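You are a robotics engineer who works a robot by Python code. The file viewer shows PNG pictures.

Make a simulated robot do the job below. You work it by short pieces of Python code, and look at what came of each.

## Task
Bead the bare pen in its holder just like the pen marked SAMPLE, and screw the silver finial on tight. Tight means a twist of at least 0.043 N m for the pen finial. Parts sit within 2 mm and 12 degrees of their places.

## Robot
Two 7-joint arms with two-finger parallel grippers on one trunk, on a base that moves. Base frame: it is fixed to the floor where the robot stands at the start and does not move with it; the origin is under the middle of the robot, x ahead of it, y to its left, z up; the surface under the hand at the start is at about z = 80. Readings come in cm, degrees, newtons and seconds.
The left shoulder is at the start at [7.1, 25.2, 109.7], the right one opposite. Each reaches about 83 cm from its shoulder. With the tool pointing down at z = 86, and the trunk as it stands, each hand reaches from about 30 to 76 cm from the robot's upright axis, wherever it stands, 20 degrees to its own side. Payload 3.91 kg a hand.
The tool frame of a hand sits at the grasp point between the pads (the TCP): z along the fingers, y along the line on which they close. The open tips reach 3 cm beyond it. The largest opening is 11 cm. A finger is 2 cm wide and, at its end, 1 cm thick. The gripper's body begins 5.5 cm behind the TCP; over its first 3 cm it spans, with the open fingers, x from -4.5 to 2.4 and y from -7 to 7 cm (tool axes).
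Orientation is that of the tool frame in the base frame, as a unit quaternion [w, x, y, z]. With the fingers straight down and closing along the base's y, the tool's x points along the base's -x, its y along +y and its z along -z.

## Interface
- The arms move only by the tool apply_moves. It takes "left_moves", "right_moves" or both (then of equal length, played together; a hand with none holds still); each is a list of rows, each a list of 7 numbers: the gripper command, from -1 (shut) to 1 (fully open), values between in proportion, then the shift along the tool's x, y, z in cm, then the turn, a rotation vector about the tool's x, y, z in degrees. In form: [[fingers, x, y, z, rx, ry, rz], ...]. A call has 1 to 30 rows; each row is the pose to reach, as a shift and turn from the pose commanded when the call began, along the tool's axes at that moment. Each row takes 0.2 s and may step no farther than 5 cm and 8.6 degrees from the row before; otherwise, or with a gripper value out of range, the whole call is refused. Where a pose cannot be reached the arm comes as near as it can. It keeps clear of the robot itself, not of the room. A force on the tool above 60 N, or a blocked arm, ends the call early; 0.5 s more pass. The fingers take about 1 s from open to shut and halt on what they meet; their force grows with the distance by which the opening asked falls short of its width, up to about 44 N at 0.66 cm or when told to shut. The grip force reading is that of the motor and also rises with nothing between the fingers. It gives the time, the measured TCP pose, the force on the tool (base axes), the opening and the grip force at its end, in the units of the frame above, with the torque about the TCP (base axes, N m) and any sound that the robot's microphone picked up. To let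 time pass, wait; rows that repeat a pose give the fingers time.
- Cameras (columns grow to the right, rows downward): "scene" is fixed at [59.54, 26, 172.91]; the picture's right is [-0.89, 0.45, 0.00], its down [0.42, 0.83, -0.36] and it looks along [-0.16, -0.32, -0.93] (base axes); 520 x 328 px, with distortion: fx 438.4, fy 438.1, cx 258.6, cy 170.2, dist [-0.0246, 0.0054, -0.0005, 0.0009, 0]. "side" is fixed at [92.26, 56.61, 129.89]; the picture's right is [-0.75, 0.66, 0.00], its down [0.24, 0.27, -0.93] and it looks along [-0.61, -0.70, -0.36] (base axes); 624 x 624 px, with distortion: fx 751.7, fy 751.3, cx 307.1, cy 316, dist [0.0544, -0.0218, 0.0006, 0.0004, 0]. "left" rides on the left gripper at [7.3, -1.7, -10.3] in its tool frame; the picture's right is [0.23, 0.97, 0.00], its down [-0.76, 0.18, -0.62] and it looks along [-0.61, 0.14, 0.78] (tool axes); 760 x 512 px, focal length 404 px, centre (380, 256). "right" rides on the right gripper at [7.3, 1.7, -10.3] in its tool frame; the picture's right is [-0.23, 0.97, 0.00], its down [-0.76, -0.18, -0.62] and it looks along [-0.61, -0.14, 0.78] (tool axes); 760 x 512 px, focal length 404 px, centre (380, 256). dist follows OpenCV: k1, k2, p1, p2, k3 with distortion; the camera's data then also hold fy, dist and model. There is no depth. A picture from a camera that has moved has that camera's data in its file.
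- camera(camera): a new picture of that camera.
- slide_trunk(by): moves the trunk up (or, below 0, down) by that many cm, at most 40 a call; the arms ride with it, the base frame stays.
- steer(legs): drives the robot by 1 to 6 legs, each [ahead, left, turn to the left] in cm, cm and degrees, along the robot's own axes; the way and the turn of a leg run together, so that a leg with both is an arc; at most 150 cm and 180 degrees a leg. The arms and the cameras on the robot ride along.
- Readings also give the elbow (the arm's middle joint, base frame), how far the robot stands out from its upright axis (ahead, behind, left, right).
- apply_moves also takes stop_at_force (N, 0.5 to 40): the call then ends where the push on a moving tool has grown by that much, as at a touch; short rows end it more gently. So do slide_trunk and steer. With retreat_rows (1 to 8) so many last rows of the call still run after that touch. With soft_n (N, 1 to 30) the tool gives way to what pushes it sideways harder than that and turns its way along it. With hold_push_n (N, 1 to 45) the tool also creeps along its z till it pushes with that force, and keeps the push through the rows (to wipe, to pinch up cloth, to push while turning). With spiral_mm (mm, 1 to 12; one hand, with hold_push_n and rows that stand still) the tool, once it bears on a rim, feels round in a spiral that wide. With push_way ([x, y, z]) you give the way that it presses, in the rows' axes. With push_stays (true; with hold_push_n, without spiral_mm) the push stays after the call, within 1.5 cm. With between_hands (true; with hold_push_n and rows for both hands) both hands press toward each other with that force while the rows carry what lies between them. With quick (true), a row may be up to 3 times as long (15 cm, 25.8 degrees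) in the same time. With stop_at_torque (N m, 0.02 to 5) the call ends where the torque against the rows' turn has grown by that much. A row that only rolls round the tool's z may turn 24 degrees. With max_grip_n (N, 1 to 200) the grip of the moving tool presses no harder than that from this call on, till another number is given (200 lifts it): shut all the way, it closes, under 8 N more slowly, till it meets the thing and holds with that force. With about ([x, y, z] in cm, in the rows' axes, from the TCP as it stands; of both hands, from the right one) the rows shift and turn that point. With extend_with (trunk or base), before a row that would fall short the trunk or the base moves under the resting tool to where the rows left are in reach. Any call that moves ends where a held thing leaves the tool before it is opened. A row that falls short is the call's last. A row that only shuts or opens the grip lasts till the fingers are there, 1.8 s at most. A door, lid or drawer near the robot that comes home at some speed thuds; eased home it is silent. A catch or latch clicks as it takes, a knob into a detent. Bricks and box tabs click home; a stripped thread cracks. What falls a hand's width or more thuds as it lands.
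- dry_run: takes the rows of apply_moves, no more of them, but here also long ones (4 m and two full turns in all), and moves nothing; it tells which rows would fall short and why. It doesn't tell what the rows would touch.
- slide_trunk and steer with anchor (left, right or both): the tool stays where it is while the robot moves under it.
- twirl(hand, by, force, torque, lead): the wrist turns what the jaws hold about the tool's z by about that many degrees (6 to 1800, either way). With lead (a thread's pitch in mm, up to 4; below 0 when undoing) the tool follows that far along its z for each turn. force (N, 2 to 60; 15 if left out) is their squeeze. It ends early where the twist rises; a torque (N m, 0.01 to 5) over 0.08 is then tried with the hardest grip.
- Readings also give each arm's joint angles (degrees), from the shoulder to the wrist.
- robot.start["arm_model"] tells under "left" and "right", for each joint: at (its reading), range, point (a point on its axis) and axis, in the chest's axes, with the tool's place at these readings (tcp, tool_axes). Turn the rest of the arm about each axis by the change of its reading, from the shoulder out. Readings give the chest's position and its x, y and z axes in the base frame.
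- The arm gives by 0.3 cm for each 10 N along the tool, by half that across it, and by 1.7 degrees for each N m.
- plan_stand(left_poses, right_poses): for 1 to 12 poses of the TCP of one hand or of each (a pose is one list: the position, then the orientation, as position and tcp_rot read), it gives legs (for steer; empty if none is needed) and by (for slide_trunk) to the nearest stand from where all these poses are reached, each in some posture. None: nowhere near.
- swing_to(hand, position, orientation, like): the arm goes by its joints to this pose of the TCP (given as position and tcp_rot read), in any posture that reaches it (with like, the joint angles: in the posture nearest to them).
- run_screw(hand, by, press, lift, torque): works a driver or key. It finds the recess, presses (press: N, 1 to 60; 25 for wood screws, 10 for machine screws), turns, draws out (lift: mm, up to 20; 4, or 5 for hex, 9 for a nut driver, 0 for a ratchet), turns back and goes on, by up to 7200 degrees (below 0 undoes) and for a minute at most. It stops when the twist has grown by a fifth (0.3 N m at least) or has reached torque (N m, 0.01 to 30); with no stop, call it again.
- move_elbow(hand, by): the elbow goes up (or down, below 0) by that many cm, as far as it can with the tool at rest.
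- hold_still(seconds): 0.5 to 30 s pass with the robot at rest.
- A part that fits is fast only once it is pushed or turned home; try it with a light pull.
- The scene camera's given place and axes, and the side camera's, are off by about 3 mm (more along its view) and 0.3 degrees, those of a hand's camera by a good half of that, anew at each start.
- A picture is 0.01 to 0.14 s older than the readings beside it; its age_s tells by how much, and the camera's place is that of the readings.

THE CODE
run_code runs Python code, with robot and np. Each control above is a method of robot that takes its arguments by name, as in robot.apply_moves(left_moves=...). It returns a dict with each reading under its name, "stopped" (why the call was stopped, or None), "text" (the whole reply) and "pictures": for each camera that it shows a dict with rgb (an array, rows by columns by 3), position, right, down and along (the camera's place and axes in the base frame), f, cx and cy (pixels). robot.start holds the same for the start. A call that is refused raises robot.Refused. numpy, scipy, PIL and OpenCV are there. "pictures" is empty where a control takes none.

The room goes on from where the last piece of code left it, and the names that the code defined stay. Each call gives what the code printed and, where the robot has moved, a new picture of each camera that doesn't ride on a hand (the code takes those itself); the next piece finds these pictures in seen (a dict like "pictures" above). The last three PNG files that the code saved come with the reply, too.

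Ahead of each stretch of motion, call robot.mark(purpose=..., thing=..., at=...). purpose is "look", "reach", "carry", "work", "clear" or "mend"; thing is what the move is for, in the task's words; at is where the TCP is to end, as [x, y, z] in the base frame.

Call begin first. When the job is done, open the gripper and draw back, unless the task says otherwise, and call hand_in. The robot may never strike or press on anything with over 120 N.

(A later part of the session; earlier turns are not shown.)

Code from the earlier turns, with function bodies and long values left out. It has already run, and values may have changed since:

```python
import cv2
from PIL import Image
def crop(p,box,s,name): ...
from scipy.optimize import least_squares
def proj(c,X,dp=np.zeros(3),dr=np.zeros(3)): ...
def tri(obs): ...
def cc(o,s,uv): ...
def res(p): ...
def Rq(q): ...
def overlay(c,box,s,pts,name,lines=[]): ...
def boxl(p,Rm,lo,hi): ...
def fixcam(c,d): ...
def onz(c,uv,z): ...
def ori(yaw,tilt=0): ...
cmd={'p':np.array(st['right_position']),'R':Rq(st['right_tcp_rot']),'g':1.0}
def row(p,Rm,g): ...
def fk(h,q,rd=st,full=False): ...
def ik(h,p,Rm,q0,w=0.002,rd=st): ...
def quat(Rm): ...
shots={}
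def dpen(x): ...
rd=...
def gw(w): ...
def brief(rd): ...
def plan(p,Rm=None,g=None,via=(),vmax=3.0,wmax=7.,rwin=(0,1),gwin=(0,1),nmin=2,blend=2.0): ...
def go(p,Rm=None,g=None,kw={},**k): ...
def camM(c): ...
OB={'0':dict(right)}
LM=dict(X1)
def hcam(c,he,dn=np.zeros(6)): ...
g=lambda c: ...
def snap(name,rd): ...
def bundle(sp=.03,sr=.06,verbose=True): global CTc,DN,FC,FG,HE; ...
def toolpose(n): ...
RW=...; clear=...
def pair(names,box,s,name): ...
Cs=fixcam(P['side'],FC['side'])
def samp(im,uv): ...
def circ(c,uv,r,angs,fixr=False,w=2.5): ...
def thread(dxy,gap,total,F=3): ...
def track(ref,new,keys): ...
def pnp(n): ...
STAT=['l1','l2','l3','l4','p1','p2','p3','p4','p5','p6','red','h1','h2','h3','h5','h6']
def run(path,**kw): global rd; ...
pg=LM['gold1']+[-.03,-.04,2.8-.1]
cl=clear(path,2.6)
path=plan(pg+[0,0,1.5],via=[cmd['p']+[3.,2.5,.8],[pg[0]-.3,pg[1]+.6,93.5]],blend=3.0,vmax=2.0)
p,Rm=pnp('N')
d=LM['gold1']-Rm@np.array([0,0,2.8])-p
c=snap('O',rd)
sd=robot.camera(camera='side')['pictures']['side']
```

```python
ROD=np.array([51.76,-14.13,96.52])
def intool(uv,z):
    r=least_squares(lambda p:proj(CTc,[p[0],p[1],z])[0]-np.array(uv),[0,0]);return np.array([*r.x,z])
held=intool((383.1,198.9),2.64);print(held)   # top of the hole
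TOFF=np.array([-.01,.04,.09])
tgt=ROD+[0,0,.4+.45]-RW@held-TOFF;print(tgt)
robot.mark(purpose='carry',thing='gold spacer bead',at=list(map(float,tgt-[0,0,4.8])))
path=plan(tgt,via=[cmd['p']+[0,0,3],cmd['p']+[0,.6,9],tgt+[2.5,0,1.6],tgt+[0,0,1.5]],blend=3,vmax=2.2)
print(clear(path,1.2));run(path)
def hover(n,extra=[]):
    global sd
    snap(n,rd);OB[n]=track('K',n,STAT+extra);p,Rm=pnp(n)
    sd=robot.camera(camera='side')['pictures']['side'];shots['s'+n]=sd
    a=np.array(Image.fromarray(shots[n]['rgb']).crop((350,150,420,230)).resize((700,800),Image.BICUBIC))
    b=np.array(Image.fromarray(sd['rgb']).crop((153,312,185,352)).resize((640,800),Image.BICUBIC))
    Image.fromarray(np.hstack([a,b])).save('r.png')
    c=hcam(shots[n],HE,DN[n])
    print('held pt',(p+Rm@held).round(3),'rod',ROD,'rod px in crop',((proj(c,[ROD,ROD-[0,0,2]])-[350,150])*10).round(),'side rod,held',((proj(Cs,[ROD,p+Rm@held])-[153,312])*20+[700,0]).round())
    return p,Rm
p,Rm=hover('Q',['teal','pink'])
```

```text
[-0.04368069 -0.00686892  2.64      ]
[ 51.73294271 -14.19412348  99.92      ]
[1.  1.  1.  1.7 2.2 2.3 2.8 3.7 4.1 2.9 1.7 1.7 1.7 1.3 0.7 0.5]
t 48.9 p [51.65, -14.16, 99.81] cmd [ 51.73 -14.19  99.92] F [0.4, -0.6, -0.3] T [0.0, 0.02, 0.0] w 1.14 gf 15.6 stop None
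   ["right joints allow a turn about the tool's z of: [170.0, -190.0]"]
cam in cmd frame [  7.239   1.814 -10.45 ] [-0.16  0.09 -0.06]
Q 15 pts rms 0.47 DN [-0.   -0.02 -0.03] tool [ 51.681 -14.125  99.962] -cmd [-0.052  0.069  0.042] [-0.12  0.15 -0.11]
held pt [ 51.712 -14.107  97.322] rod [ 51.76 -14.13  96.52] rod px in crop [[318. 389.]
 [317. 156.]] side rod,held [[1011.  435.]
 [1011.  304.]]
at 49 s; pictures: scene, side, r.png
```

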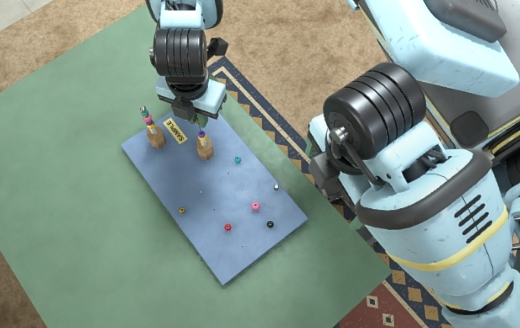

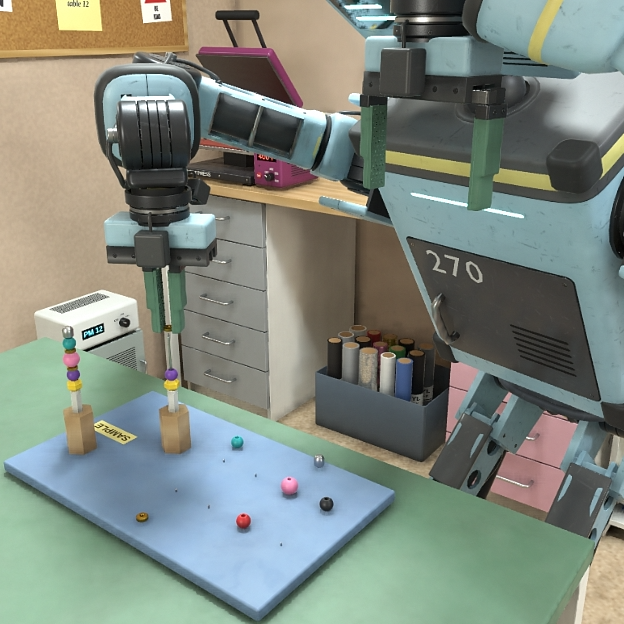

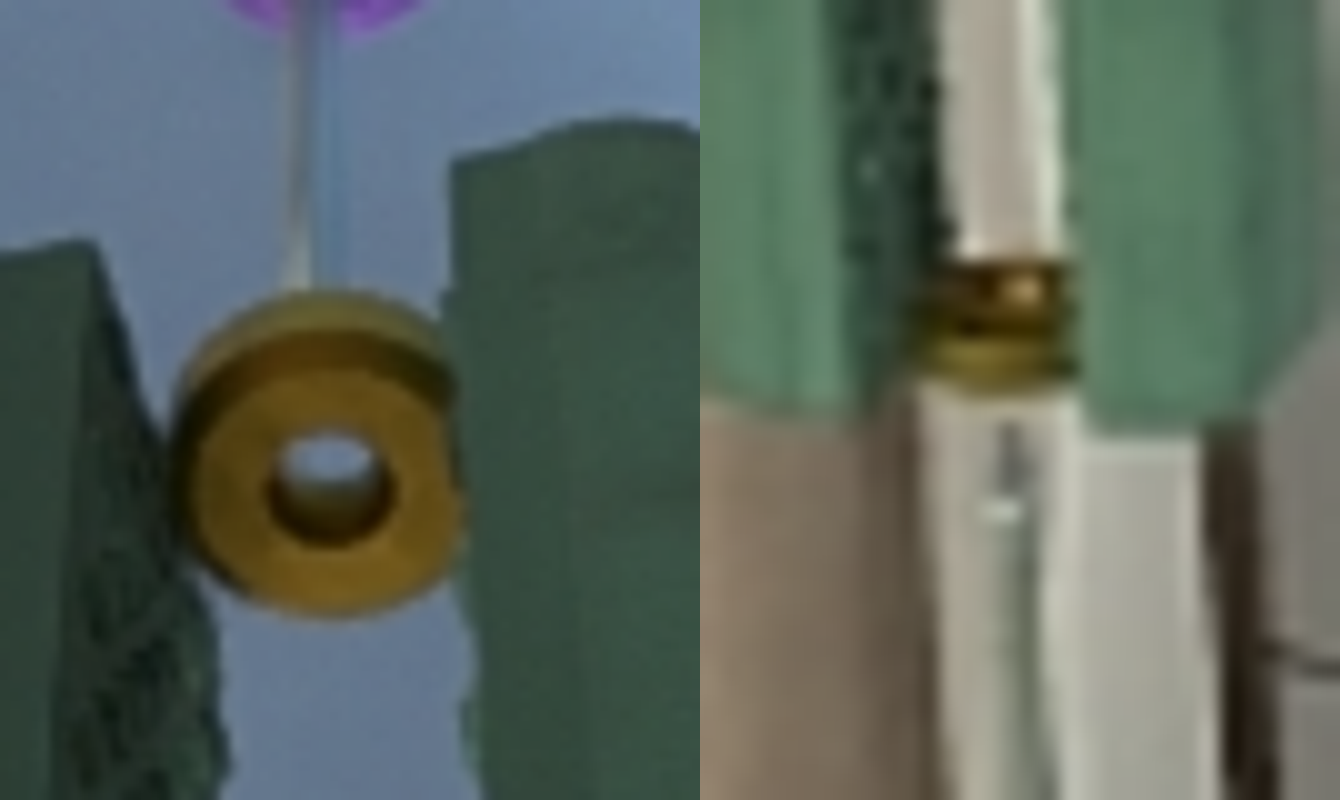

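```python
thread((.03,-.015),.35,4.72)
c=snap('R',rd);crop(c,(300,100,470,280),3,'a.png')
assert rd['right_position'][2]<95.7
robot.mark(purpose='clear',thing='gold spacer bead',at=list(map(float,cmd['p']+[2.4,2.1,1.])))
run([(cmd['p'],cmd['R'],gw(3.2))])
zstack=92.4
pg=LM['pink']-RW@np.array([0,0,2.55])-TOFF
robot.mark(purpose='reach',thing='pink bead',at=list(map(float,pg)))
path=plan(pg+[0,0,2.2],via=[cmd['p']+[2.8,3.,.5],[pg[0]+.3,pg[1]-1,92.]],blend=2.5,vmax=2.5)
cl=clear(path,3.2);print(len(path),cl)
dr=robot.dry_run(right_moves=[row(*a) for a in path])['text'];print(dr)
if cl.min()>.25 and 'fall short' not in dr:
    run(path);c=snap('S',rd);crop(c,(130,0,640,300),3,'r.png')
```

```text
t 52.5 p [51.8, -14.12, 95.12] cmd [ 51.76 -14.21  95.2 ] F [0.1, -0.2, 0.2] T [0.0, 0.0, -0.01] w 1.14 gf 15.8 stop None
   ["right joints allow a turn about the tool's z of: [170.0, -190.0]"]
cam in cmd frame [  7.062   1.756 -10.34 ] [-0.14  0.13 -0.01]
t 53.1 p [51.83, -14.2, 95.24] cmd [ 51.76 -14.21  95.2 ] F [0.4, 0.2, -0.2] T [0.02, 0.0, 0.01] w 3.27 gf 0.0 stop None
   ["right joints allow a turn about the tool's z of: [170.0, -190.0]"]
14 [ 0.6  0.6  1.1  2.1  2.8  3.8  4.7  6.2  8.   9.5 10.  10.  10.1 10.1]
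every row is in reach
t 56.4 p [47.57, 2.41, 87.0] cmd [47.6   2.31 87.2 ] F [0.0, 0.4, -0.2] T [0.0, -0.03, -0.04] w 3.27 gf 0.0 stop None
   ["right joints allow a turn about the tool's z of: [150.0, -210.0]"]
cam in cmd frame [  7.252   1.84  -10.17 ] [-0.16  0.1  -0.06]
at 56 s; pictures: scene, side, a.png, r.png
```

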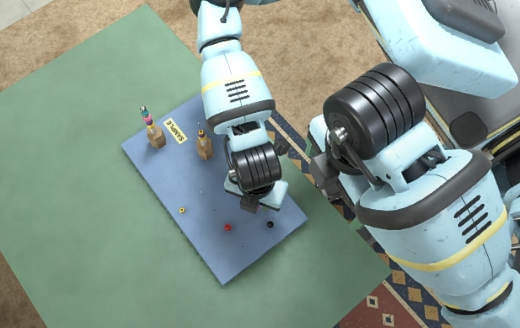

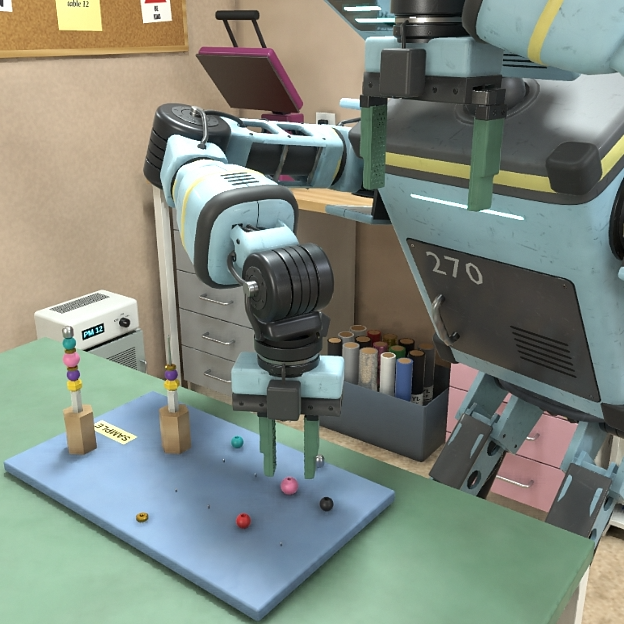

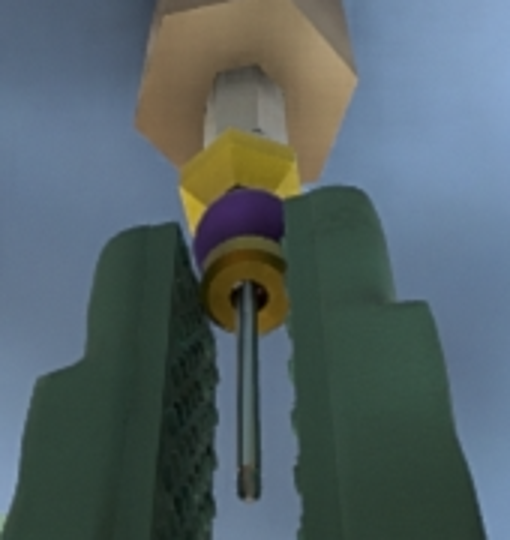

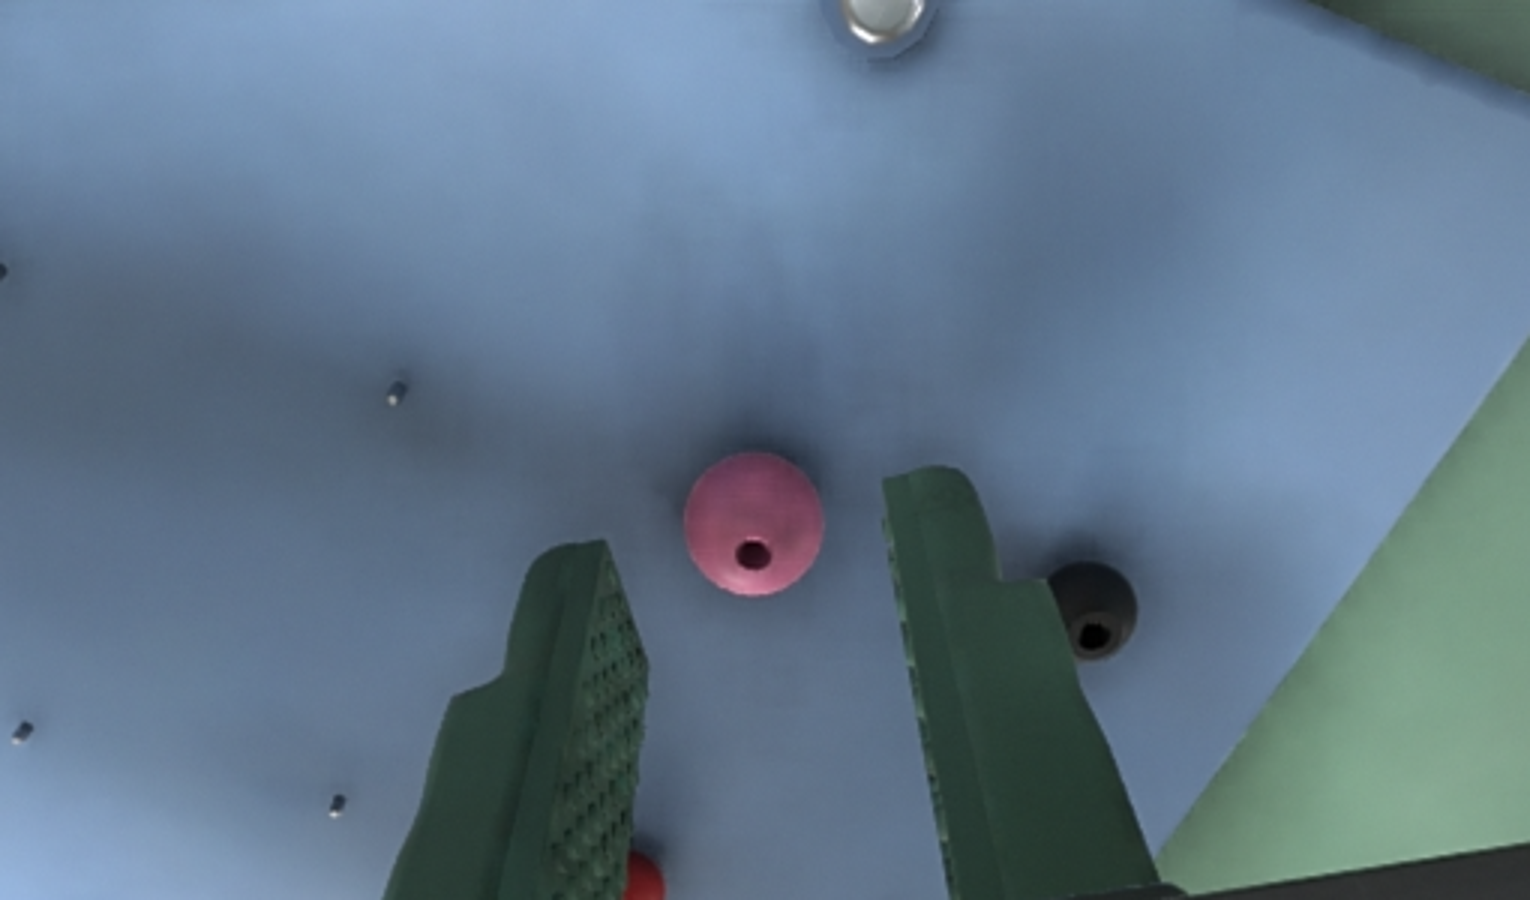

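```python
u=circ(shots['S'],cc((130,0),3,(753.5,524)),23.5,np.r_[0:360:6]);print(u)
OB['S']={k:cc((130,0),3,v) for k,v in {'p2':(397,393),'p5':(22.5,733),'p3':(338,806)}.items()};OB['S']['pink']=tuple(u[0][:2])
p,Rm=pnp('S');cS=hcam(shots['S'],HE,DN['S']);b=onz(cS,OB['S']['pink'],LM['pink'][2]);print(b,LM['pink'],'r',u[0][2]/404*((b-cS['position'])@cS['along']))
d=b-Rm@np.array([0,0,2.55])-p;print(d)
go(cmd['p']+d,nmin=4,kw=dict(stop_at_force=4))
assert not rd['stopped']
snap('T0',rd)
run([(cmd['p'],cmd['R'],-1)],max_grip_n=15)
snap('T',rd);pair(['T0','T'],(340,160,425,240),6,'a.png')
assert 1.6<rd['right_gripper_width']<2.1
u=circ(shots['T'],proj(CTc,[0,0,2.55])[0],26,np.r_[215:325:5,55:125:5],w=4);print(u)
held=intool(u[0][:2],2.58);print(held)
tgt=ROD+[0,0,.92+.45]-RW@held-TOFF;print(tgt)
robot.mark(purpose='carry',thing='pink bead',at=list(map(float,tgt-[0,0,4.4])))
path=plan(tgt,via=[cmd['p']+[0,0,4],tgt+[-.7,3,1.6],tgt+[0,0,1.5]],blend=3,vmax=2.4)
print(clear(path,1.9));run(path)
p,Rm=hover('U',['teal'])
u1=circ(shots['U'],u[0][:2],26,np.r_[215:325:5,55:125:5]);u2=circ(sd,proj(Cs,p+Rm@held)[0],8.2,np.r_[50:130:6,235:305:6]);print(u1,u2,tri([(hcam(shots['U'],HE,DN['U']),u1[0][:2]),(Cs,u2[0][:2])]))
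```

```text
(array([381.28459246, 174.48480031,  23.68547944]), np.float64(0.10919605662405729))
S 4 pts rms 0.2 DN [-0.04 -0.04  0.16] tool [47.495  2.352 87.16 ] -cmd [-0.105  0.047 -0.04 ] [-0.1   0.15 -0.23]
[47.57501843  2.32960531 82.54027379] [47.5901103   2.34512187 82.54027379] r 0.9622096861151681
[ 0.08667612 -0.01837824 -2.06941941]
t 57.7 p [47.59, 2.24, 85.02] cmd [47.69  2.29 85.13] F [0.7, -0.9, -0.1] T [0.0, -0.01, -0.02] w 3.27 gf 0.1 stop None
   ["right joints allow a turn about the tool's z of: [150.0, -210.0]"]
cam in cmd frame [  7.327   1.811 -10.549] [-0.2   0.11 -0.1 ]
t 59.1 p [47.6, 2.25, 85.01] cmd [47.69  2.29 85.13] F [-0.5, 1.0, 0.3] T [-0.01, 0.0, 0.02] w 1.79 gf 12.8 stop None
   ["right joints allow a turn about the tool's z of: [150.0, -210.0]"]
cam in cmd frame [  7.32    1.819 -10.549] [-0.18  0.12 -0.1 ]
(array([382.98662251, 196.52775854,  26.12208469]), np.float64(0.119837196655606))
[0.08889825 0.01859294 2.58      ]
[ 51.84850538 -14.1243327  100.38      ]
[10.1 10.1 10.1 10.   9.4  8.1  6.8  6.   5.5  4.5  2.9  1.9  2.1  2.2
  1.9  1.2  1. ]
t 62.8 p [51.77, -14.23, 100.32] cmd [ 51.85 -14.12 100.38] F [0.1, -0.8, -0.1] T [0.03, 0.0, 0.02] w 1.79 gf 12.5 stop None
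   ["right joints allow a turn about the tool's z of: [170.0, -190.0]"]
cam in cmd frame [  7.313   1.814 -10.45 ] [-0.18  0.15  0.01]
U 14 pts rms 0.36 DN [-0.08  0.02  0.  ] tool [ 51.667 -14.067 100.46 ] -cmd [-0.181  0.057  0.08 ] [-0.13  0.13 -0.09]
held pt [ 51.583 -14.119  97.881] rod [ 51.76 -14.13  96.52] rod px in crop [[304. 323.]
 [304. 101.]] side rod,held [[1011.  435.]
 [1023.  207.]]
(array([383.01602993, 196.77924402,  25.72228437]), np.float64(0.1491298370518095)) (array([168.78129407, 323.66951172,   7.69968656]), np.float64(0.7232796501174557)) (array([ 51.65631459, -14.07628696,  97.75164046]), array([-0.02278604,  0.01245499,  0.07791061,  0.01512447]))
at 63 s; pictures: scene, side, a.png, r.png
```

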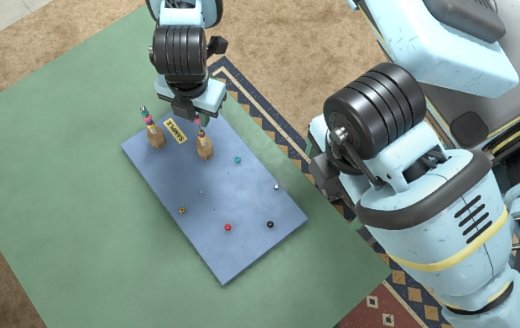

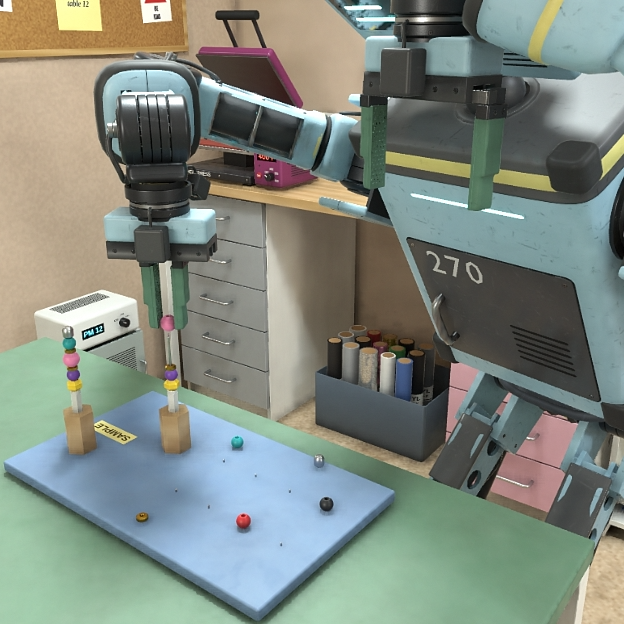

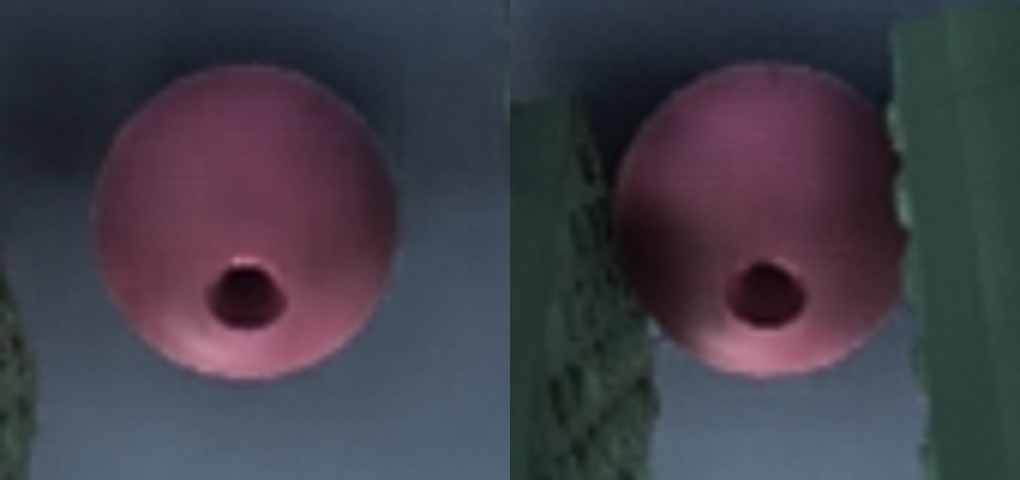

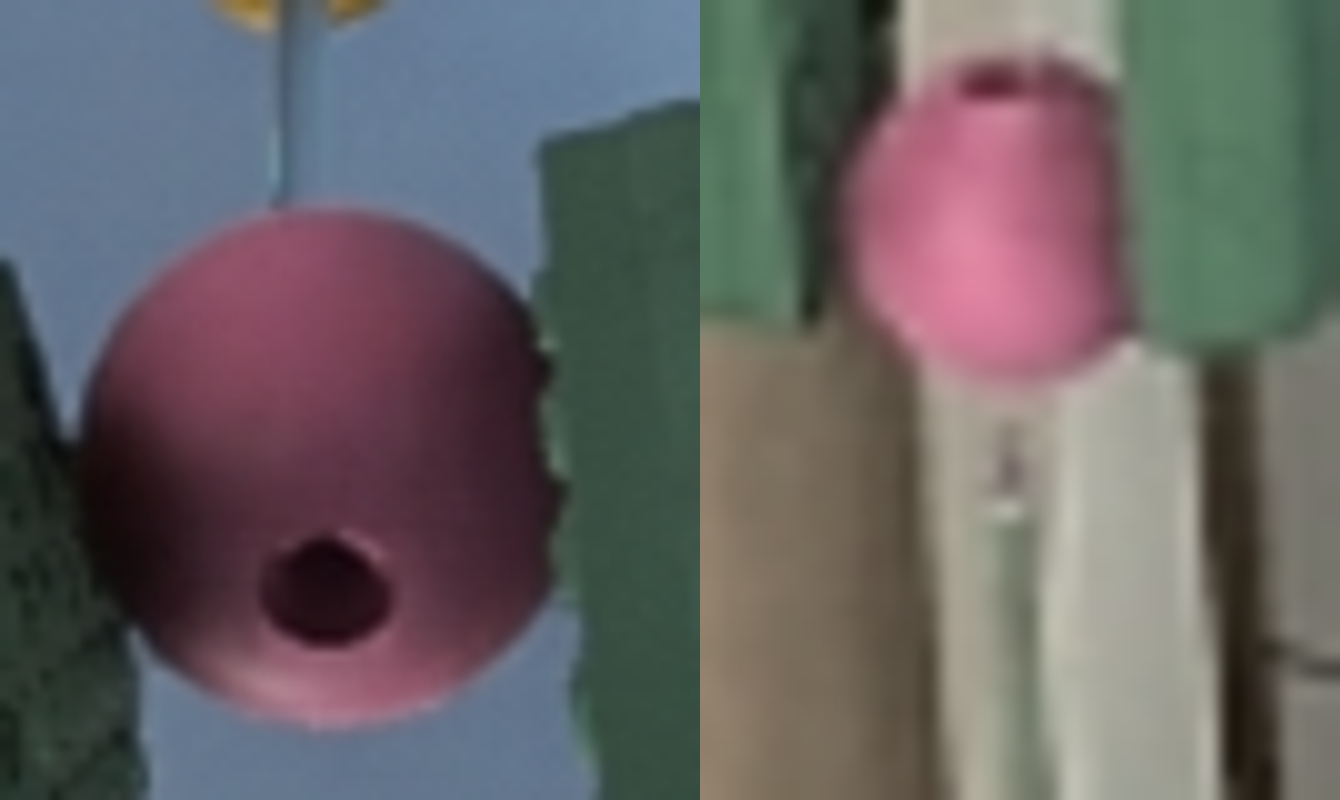

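```python
held=intool(u1[0][:2],2.66)
go(cmd['p']+[.06,-.03,-.22],nmin=2,kw=dict(stop_at_force=3))
p,Rm=hover('V',['teal'])
```

```text
t 63.6 p [51.87, -13.96, 100.22] cmd [ 51.91 -14.15 100.16] F [-1.0, 0.3, -0.1] T [-0.05, 0.03, 0.0] w 1.79 gf 12.4 stop None
   ["right joints allow a turn about the tool's z of: [170.0, -190.0]"]
cam in cmd frame [  7.305   1.793 -10.51 ] [-0.15  0.03 -0.04]
V 14 pts rms 0.4 DN [ 0.01  0.03 -0.  ] tool [ 51.844 -14.083 100.3  ] -cmd [-0.065  0.072  0.14 ] [-0.07  0.11 -0.14]
held pt [ 51.809 -14.102  97.64 ] rod [ 51.76 -14.13  96.52] rod px in crop [[329. 309.]
 [327.  85.]] side rod,held [[1011.  435.]
 [ 993.  257.]]
at 64 s; pictures: scene, side, r.png
```

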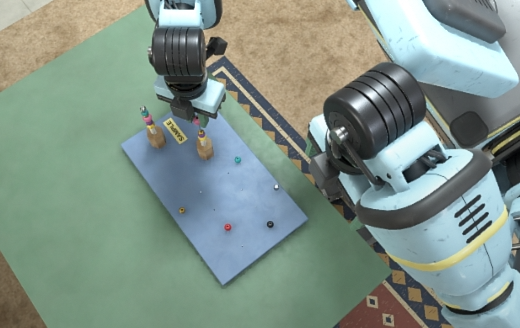

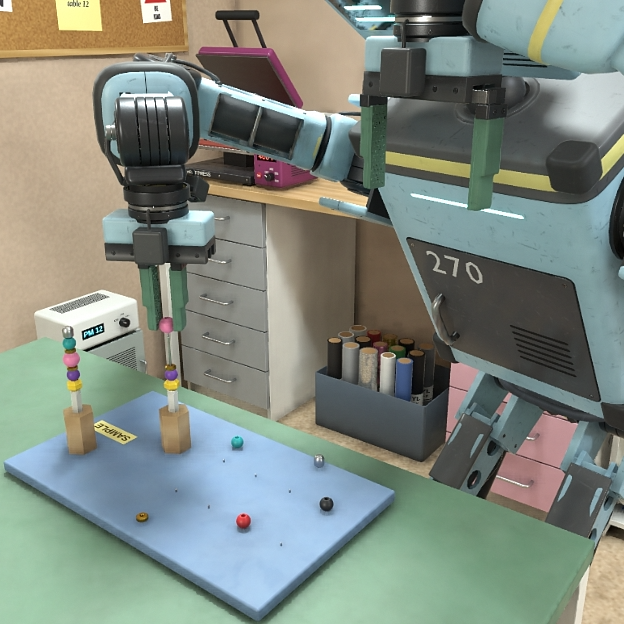

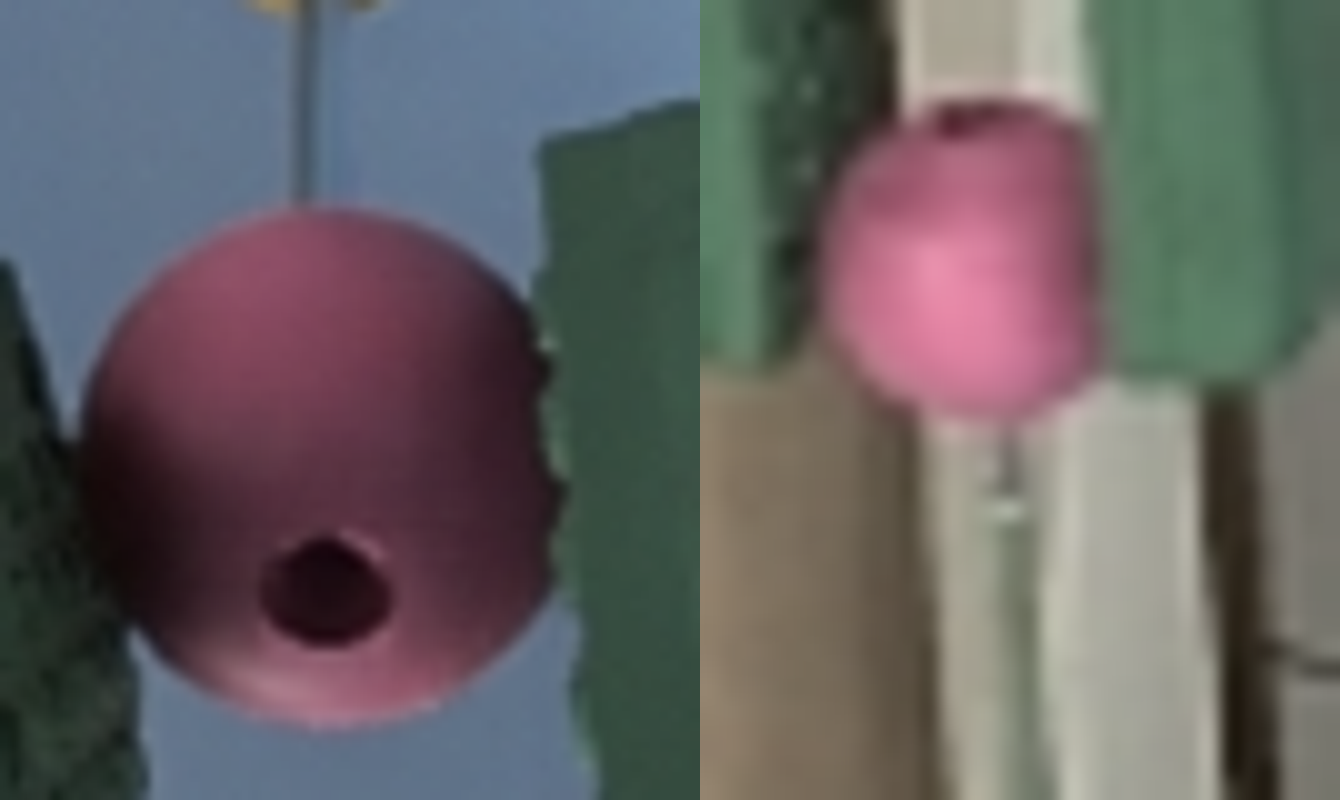

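```python
thread((-.06,-.015),.2,4.1)
c=snap('W',rd);crop(c,(300,100,470,280),3,'a.png')
assert rd['right_position'][2]<96.6
robot.mark(purpose='clear',thing='pink bead',at=list(map(float,cmd['p']+[2.4,2.1,.5])))
run([(cmd['p'],cmd['R'],gw(3.1))])
zstack=94.2
pg=LM['gold2']-RW@np.array([0,0,2.8])-TOFF
robot.mark(purpose='reach',thing='second gold spacer bead',at=list(map(float,pg)))
path=plan(pg+[0,0,1.5],via=[cmd['p']+[6,5.5,0],[pg[0],pg[1],90.]],blend=3,vmax=2.5)
cl=clear(path,3.1);print(len(path),cl)
if cl.min()>.25 and cl[4:].min()>1:
    run(path);c=snap('X',rd);crop(c,(130,0,640,300),2,'r.png')
```

```text
t 67.0 p [51.91, -14.28, 96.06] cmd [ 51.85 -14.17  96.06] F [0.0, -0.4, -0.3] T [-0.03, 0.0, -0.03] w 1.79 gf 12.8 stop None
   ["right joints allow a turn about the tool's z of: [170.0, -190.0]"]
cam in cmd frame [  7.291   1.733 -10.32 ] [-0.27  0.23 -0.13]
t 67.6 p [51.9, -14.24, 96.06] cmd [ 51.85 -14.17  96.06] F [0.1, 0.3, -0.3] T [0.03, -0.03, 0.0] w 3.1 gf 0.1 stop None
   ["right joints allow a turn about the tool's z of: [170.0, -190.0]"]
13 [0.5 0.6 1.3 2.9 4.9 7.  6.5 5.4 5.1 4.7 4.5 4.2 4. ]
t 70.5 p [62.26, -4.08, 86.05] cmd [62.09 -4.13 86.11] F [1.3, -0.3, -0.1] T [0.0, 0.04, -0.03] w 3.1 gf 0.0 stop None
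   ["right joints allow a turn about the tool's z of: [170.0, -180.0]"]
cam in cmd frame [  7.225   1.681 -10.452] [-0.18  0.1  -0.01]
at 71 s; pictures: scene, side, a.png, r.png
```

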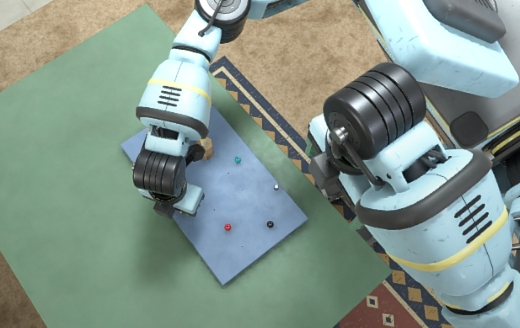

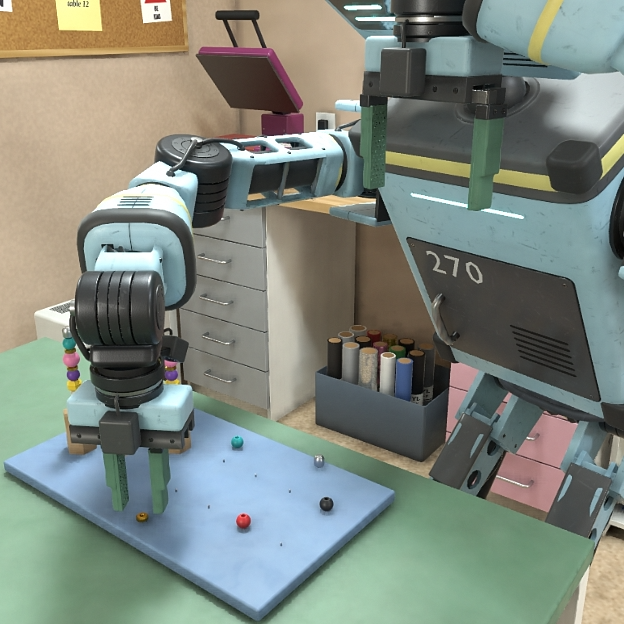

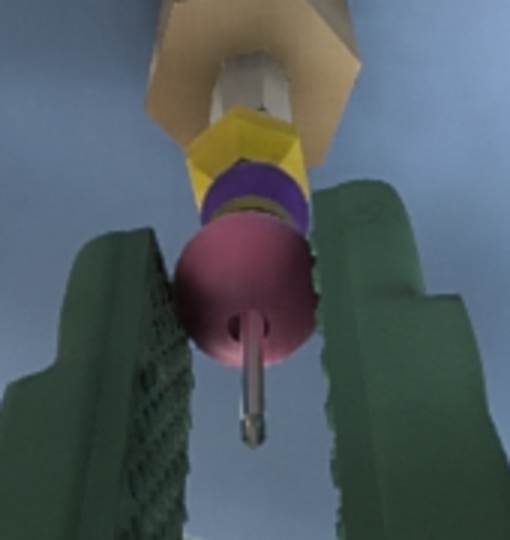

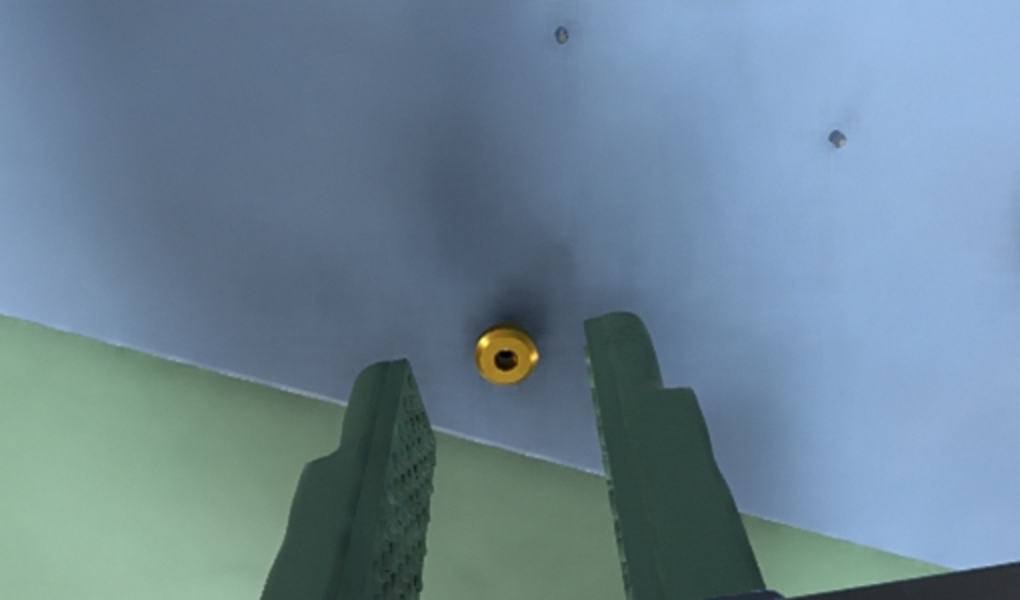

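```python
OB['X']={k:cc((130,0),2,v) for k,v in {'p5':(561.5,35.5),'p3':(837.5,139),'gold2':(506.5,354)}.items()}
p,Rm=pnp('X');print(Rm.T@(LM['gold2']-p))
d=LM['gold2']-Rm@np.array([0,0,2.8])-p;print(d)
go(cmd['p']+d,nmin=5,kw=dict(stop_at_force=3))
assert not rd['stopped']
run([(cmd['p'],cmd['R'],-1)],max_grip_n=15)
snap('Y',rd);pair(['O','Y'],(350,165,420,225),6,'a.png')
assert 1.0<rd['right_gripper_width']<1.3
def match(a,b,u,h=8):
    a=cv2.cvtColor(shots[a]['rgb'],cv2.COLOR_RGB2GRAY).astype(np.float32);b=cv2.cvtColor(shots[b]['rgb'],cv2.COLOR_RGB2GRAY).astype(np.float32);u=np.array(u)
    T=cv2.getRectSubPix(a,(2*h+1,2*h+1),tuple(map(float,u-.5)));S=cv2.getRectSubPix(b,(2*h+17,2*h+17),tuple(map(float,u-.5)))
    up=lambda x:cv2.resize(x,None,fx=8,fy=8,interpolation=cv2.INTER_CUBIC)
    _,mx,_,loc=cv2.minMaxLoc(cv2.matchTemplate(up(S),up(T),cv2.TM_CCOEFF_NORMED));return u+np.array(loc)/8-8,mx
u,mx=match('O','Y',(383.1,198.9));print(u,mx)
held=intool(u,2.66);print(held)
tgt=ROD+[0,0,.4+.35]-RW@held-TOFF;print(tgt)
robot.mark(purpose='carry',thing='second gold spacer bead',at=list(map(float,tgt-[0,0,2.5])))
path=plan(tgt,via=[cmd['p']+[0,0,4],tgt+[2.5,2.5,1.6],tgt+[0,0,1.5]],blend=3,vmax=2.4)
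print(clear(path,1.2));run(path)
p,Rm=hover('Z',['teal'])
```

```text
X 3 pts rms 0.21 DN [-0.09  0.02  0.05] tool [62.056 -4.123 86.238] -cmd [-0.038  0.012  0.13 ] [-0.15  0.12 -0.12]
[-0.05374217  0.00456643  4.34009531]
[ 0.03356492  0.03500019 -1.54010134]
t 71.8 p [62.1, -4.06, 84.56] cmd [62.13 -4.1  84.57] F [-0.4, 0.0, 0.8] T [0.03, 0.04, 0.01] w 3.1 gf 0.0 stop None
   ["right joints allow a turn about the tool's z of: [170.0, -180.0]"]
t 73.6 p [62.1, -4.04, 84.56] cmd [62.13 -4.1  84.57] F [0.2, -0.5, -0.3] T [-0.01, 0.0, 0.01] w 1.14 gf 18.4 stop None
   ["right joints allow a turn about the tool's z of: [170.0, -180.0]"]
cam in cmd frame [  7.084   1.843 -10.522] [-0.19  0.03 -0.08]
[382.225 196.15 ] 0.9743213653564453
[ 0.06499145 -0.01499328  2.66      ]
[ 51.80826559 -14.11537005  99.84      ]
[3.8 3.9 4.4 4.4 4.4 4.9 6.3 6.8 5.3 4.2 3.3 2.3 1.7 1.3 0.6 0.5]
t 77.2 p [51.8, -14.08, 99.71] cmd [ 51.81 -14.12  99.84] F [0.5, -0.2, 0.2] T [0.02, 0.0, 0.0] w 1.13 gf 17.6 stop None
   ["right joints allow a turn about the tool's z of: [170.0, -190.0]"]
cam in cmd frame [  7.301   1.872 -10.54 ] [-0.12  0.01 -0.05]
Z 14 pts rms 0.3 DN [ 0.07 -0.03 -0.07] tool [ 51.749 -14.049  99.942] -cmd [-0.06   0.066  0.102] [-0.1   0.11 -0.13]
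held pt [ 51.705 -14.108  97.282] rod [ 51.76 -14.13  96.52] rod px in crop [[310. 369.]
 [309. 136.]] side rod,held [[1011.  435.]
 [1012.  310.]]
at 77 s; pictures: scene, side, a.png, r.png
```

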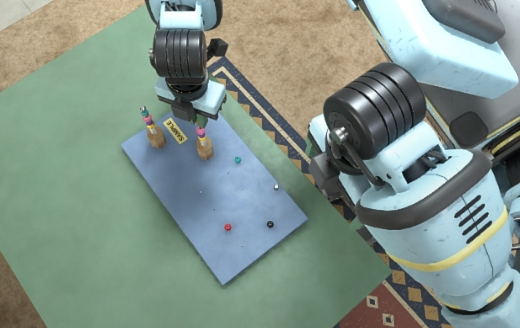

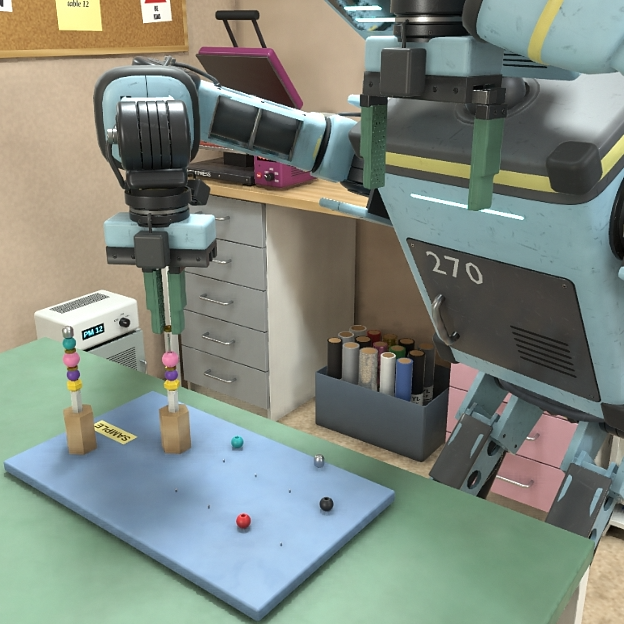

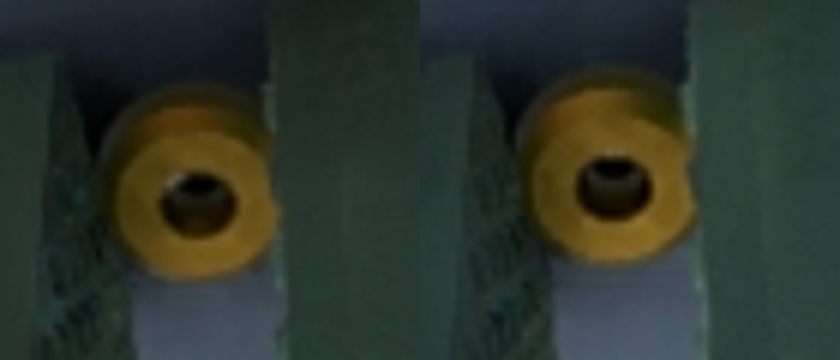

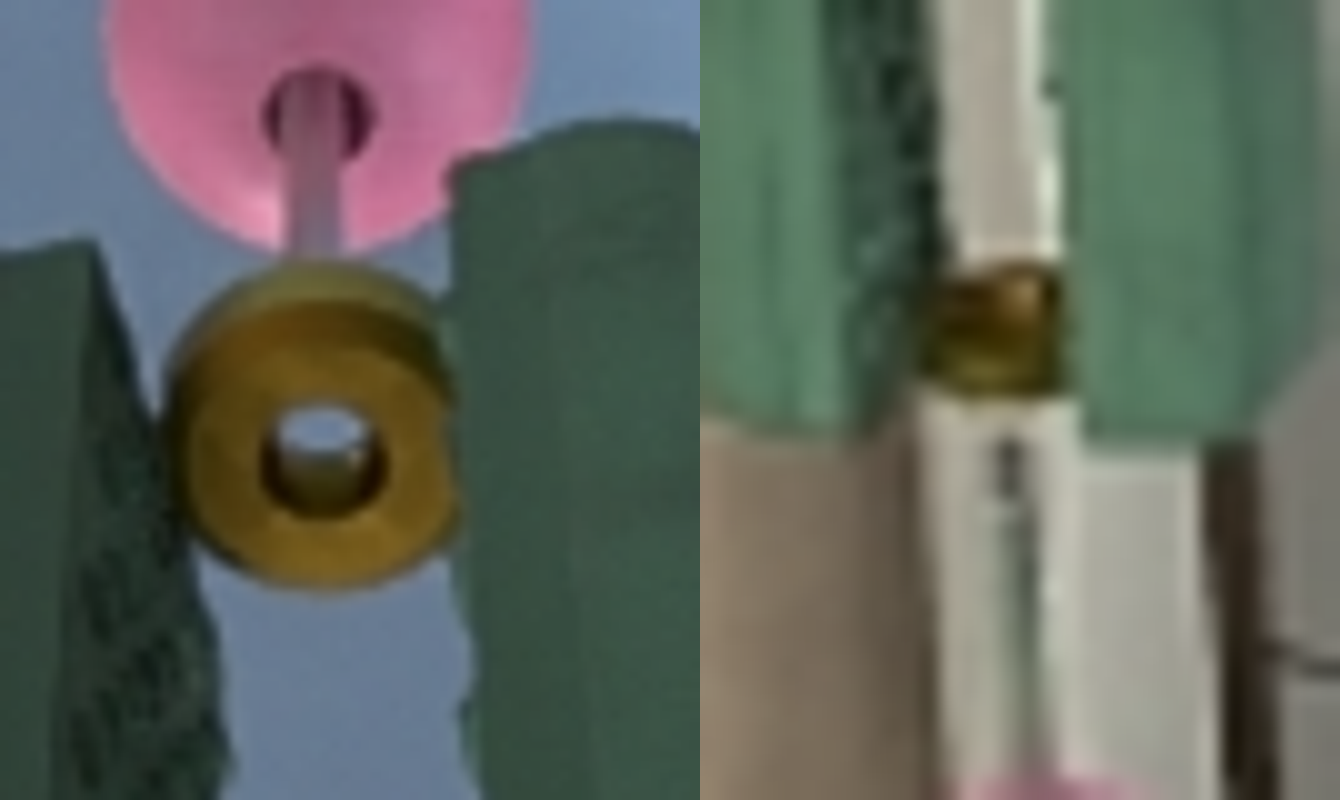

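```python
thread((.02,-.015),.33,2.5)
c=snap('Z2',rd);crop(c,(300,100,470,280),3,'a.png')
assert rd['right_position'][2]<97.9
robot.mark(purpose='clear',thing='second gold spacer bead',at=list(map(float,cmd['p']+[0,0,3.3])))
run([(cmd['p'],cmd['R'],gw(2.7))])
zstack=94.6
print('body ends',intool((88,368),-5.5),intool((700,273),-5.5))
pg=LM['teal']-RW@np.array([0,0,2.58])-TOFF
path=plan(pg+[0,0,2.0],via=[cmd['p']+[0,0,3.6],[pg[0]-.3,pg[1]+.3,cmd['p'][2]+3.6]],blend=2.5,vmax=2.2)
cl=clear(path+[(pg,RW,0)],2.7);print(len(path),cl)
```

```text
t 79.9 p [51.79, -14.14, 97.35] cmd [ 51.83 -14.13  97.34] F [0.0, -1.0, 0.0] T [-0.02, 0.02, 0.0] w 1.13 gf 18.5 stop None
   ["right joints allow a turn about the tool's z of: [170.0, -190.0]"]
cam in cmd frame [  7.08    1.773 -10.46 ] [-0.21  0.08 -0.02]
t 80.5 p [51.79, -14.14, 97.35] cmd [ 51.83 -14.13  97.34] F [0.1, -0.5, -0.1] T [0.0, 0.02, 0.01] w 2.74 gf 0.1 stop None
   ["right joints allow a turn about the tool's z of: [170.0, -190.0]"]
body ends [ 2.2710525  -5.40316235 -5.5       ] [ 2.24908588  5.54174744 -5.5       ]
17 [0.4 0.7 1.2 1.1 1.2 1.5 3.1 4.3 3.9 3.8 3.2 2.  1.5 1.  1.  1.  1.  1. ]
at 81 s; pictures: scene, side, a.png
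```

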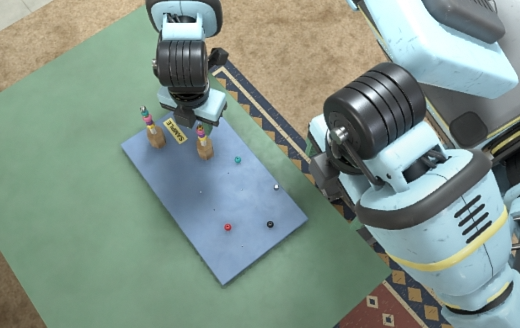

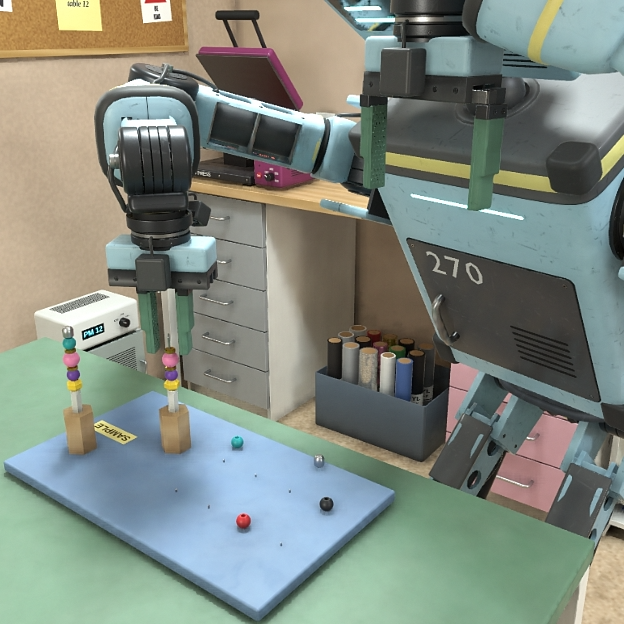

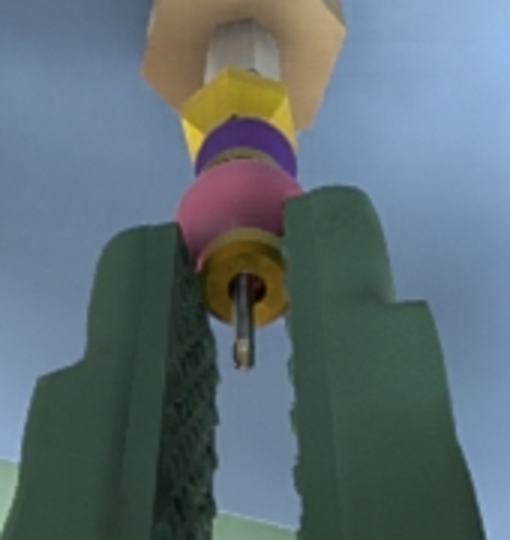

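```python
robot.mark(purpose='reach',thing='teal bead',at=list(map(float,pg)))
path=plan(pg+[0,0,4.2],via=[cmd['p']+[0,0,3.6],[pg[0]-.3,pg[1]+.3,cmd['p'][2]+3.6]],blend=2.5,vmax=2.2)
run(path);c=snap('a1',rd);crop(c,(130,0,640,300),2,'r.png')
crop(robot.camera(camera='side')['pictures']['side'],(140,300,300,460),4,'s.png')
```

```text
t 84.0 p [46.32, -9.15, 88.96] cmd [46.27 -9.22 88.99] F [0.3, -0.8, 0.0] T [0.03, 0.0, 0.01] w 2.74 gf 0.1 stop None
   ["right joints allow a turn about the tool's z of: [150.0, -210.0]"]
cam in cmd frame [  7.22    1.87  -10.462] [-0.27  0.09 -0.06]
at 84 s; pictures: scene, side, r.png, s.png
```

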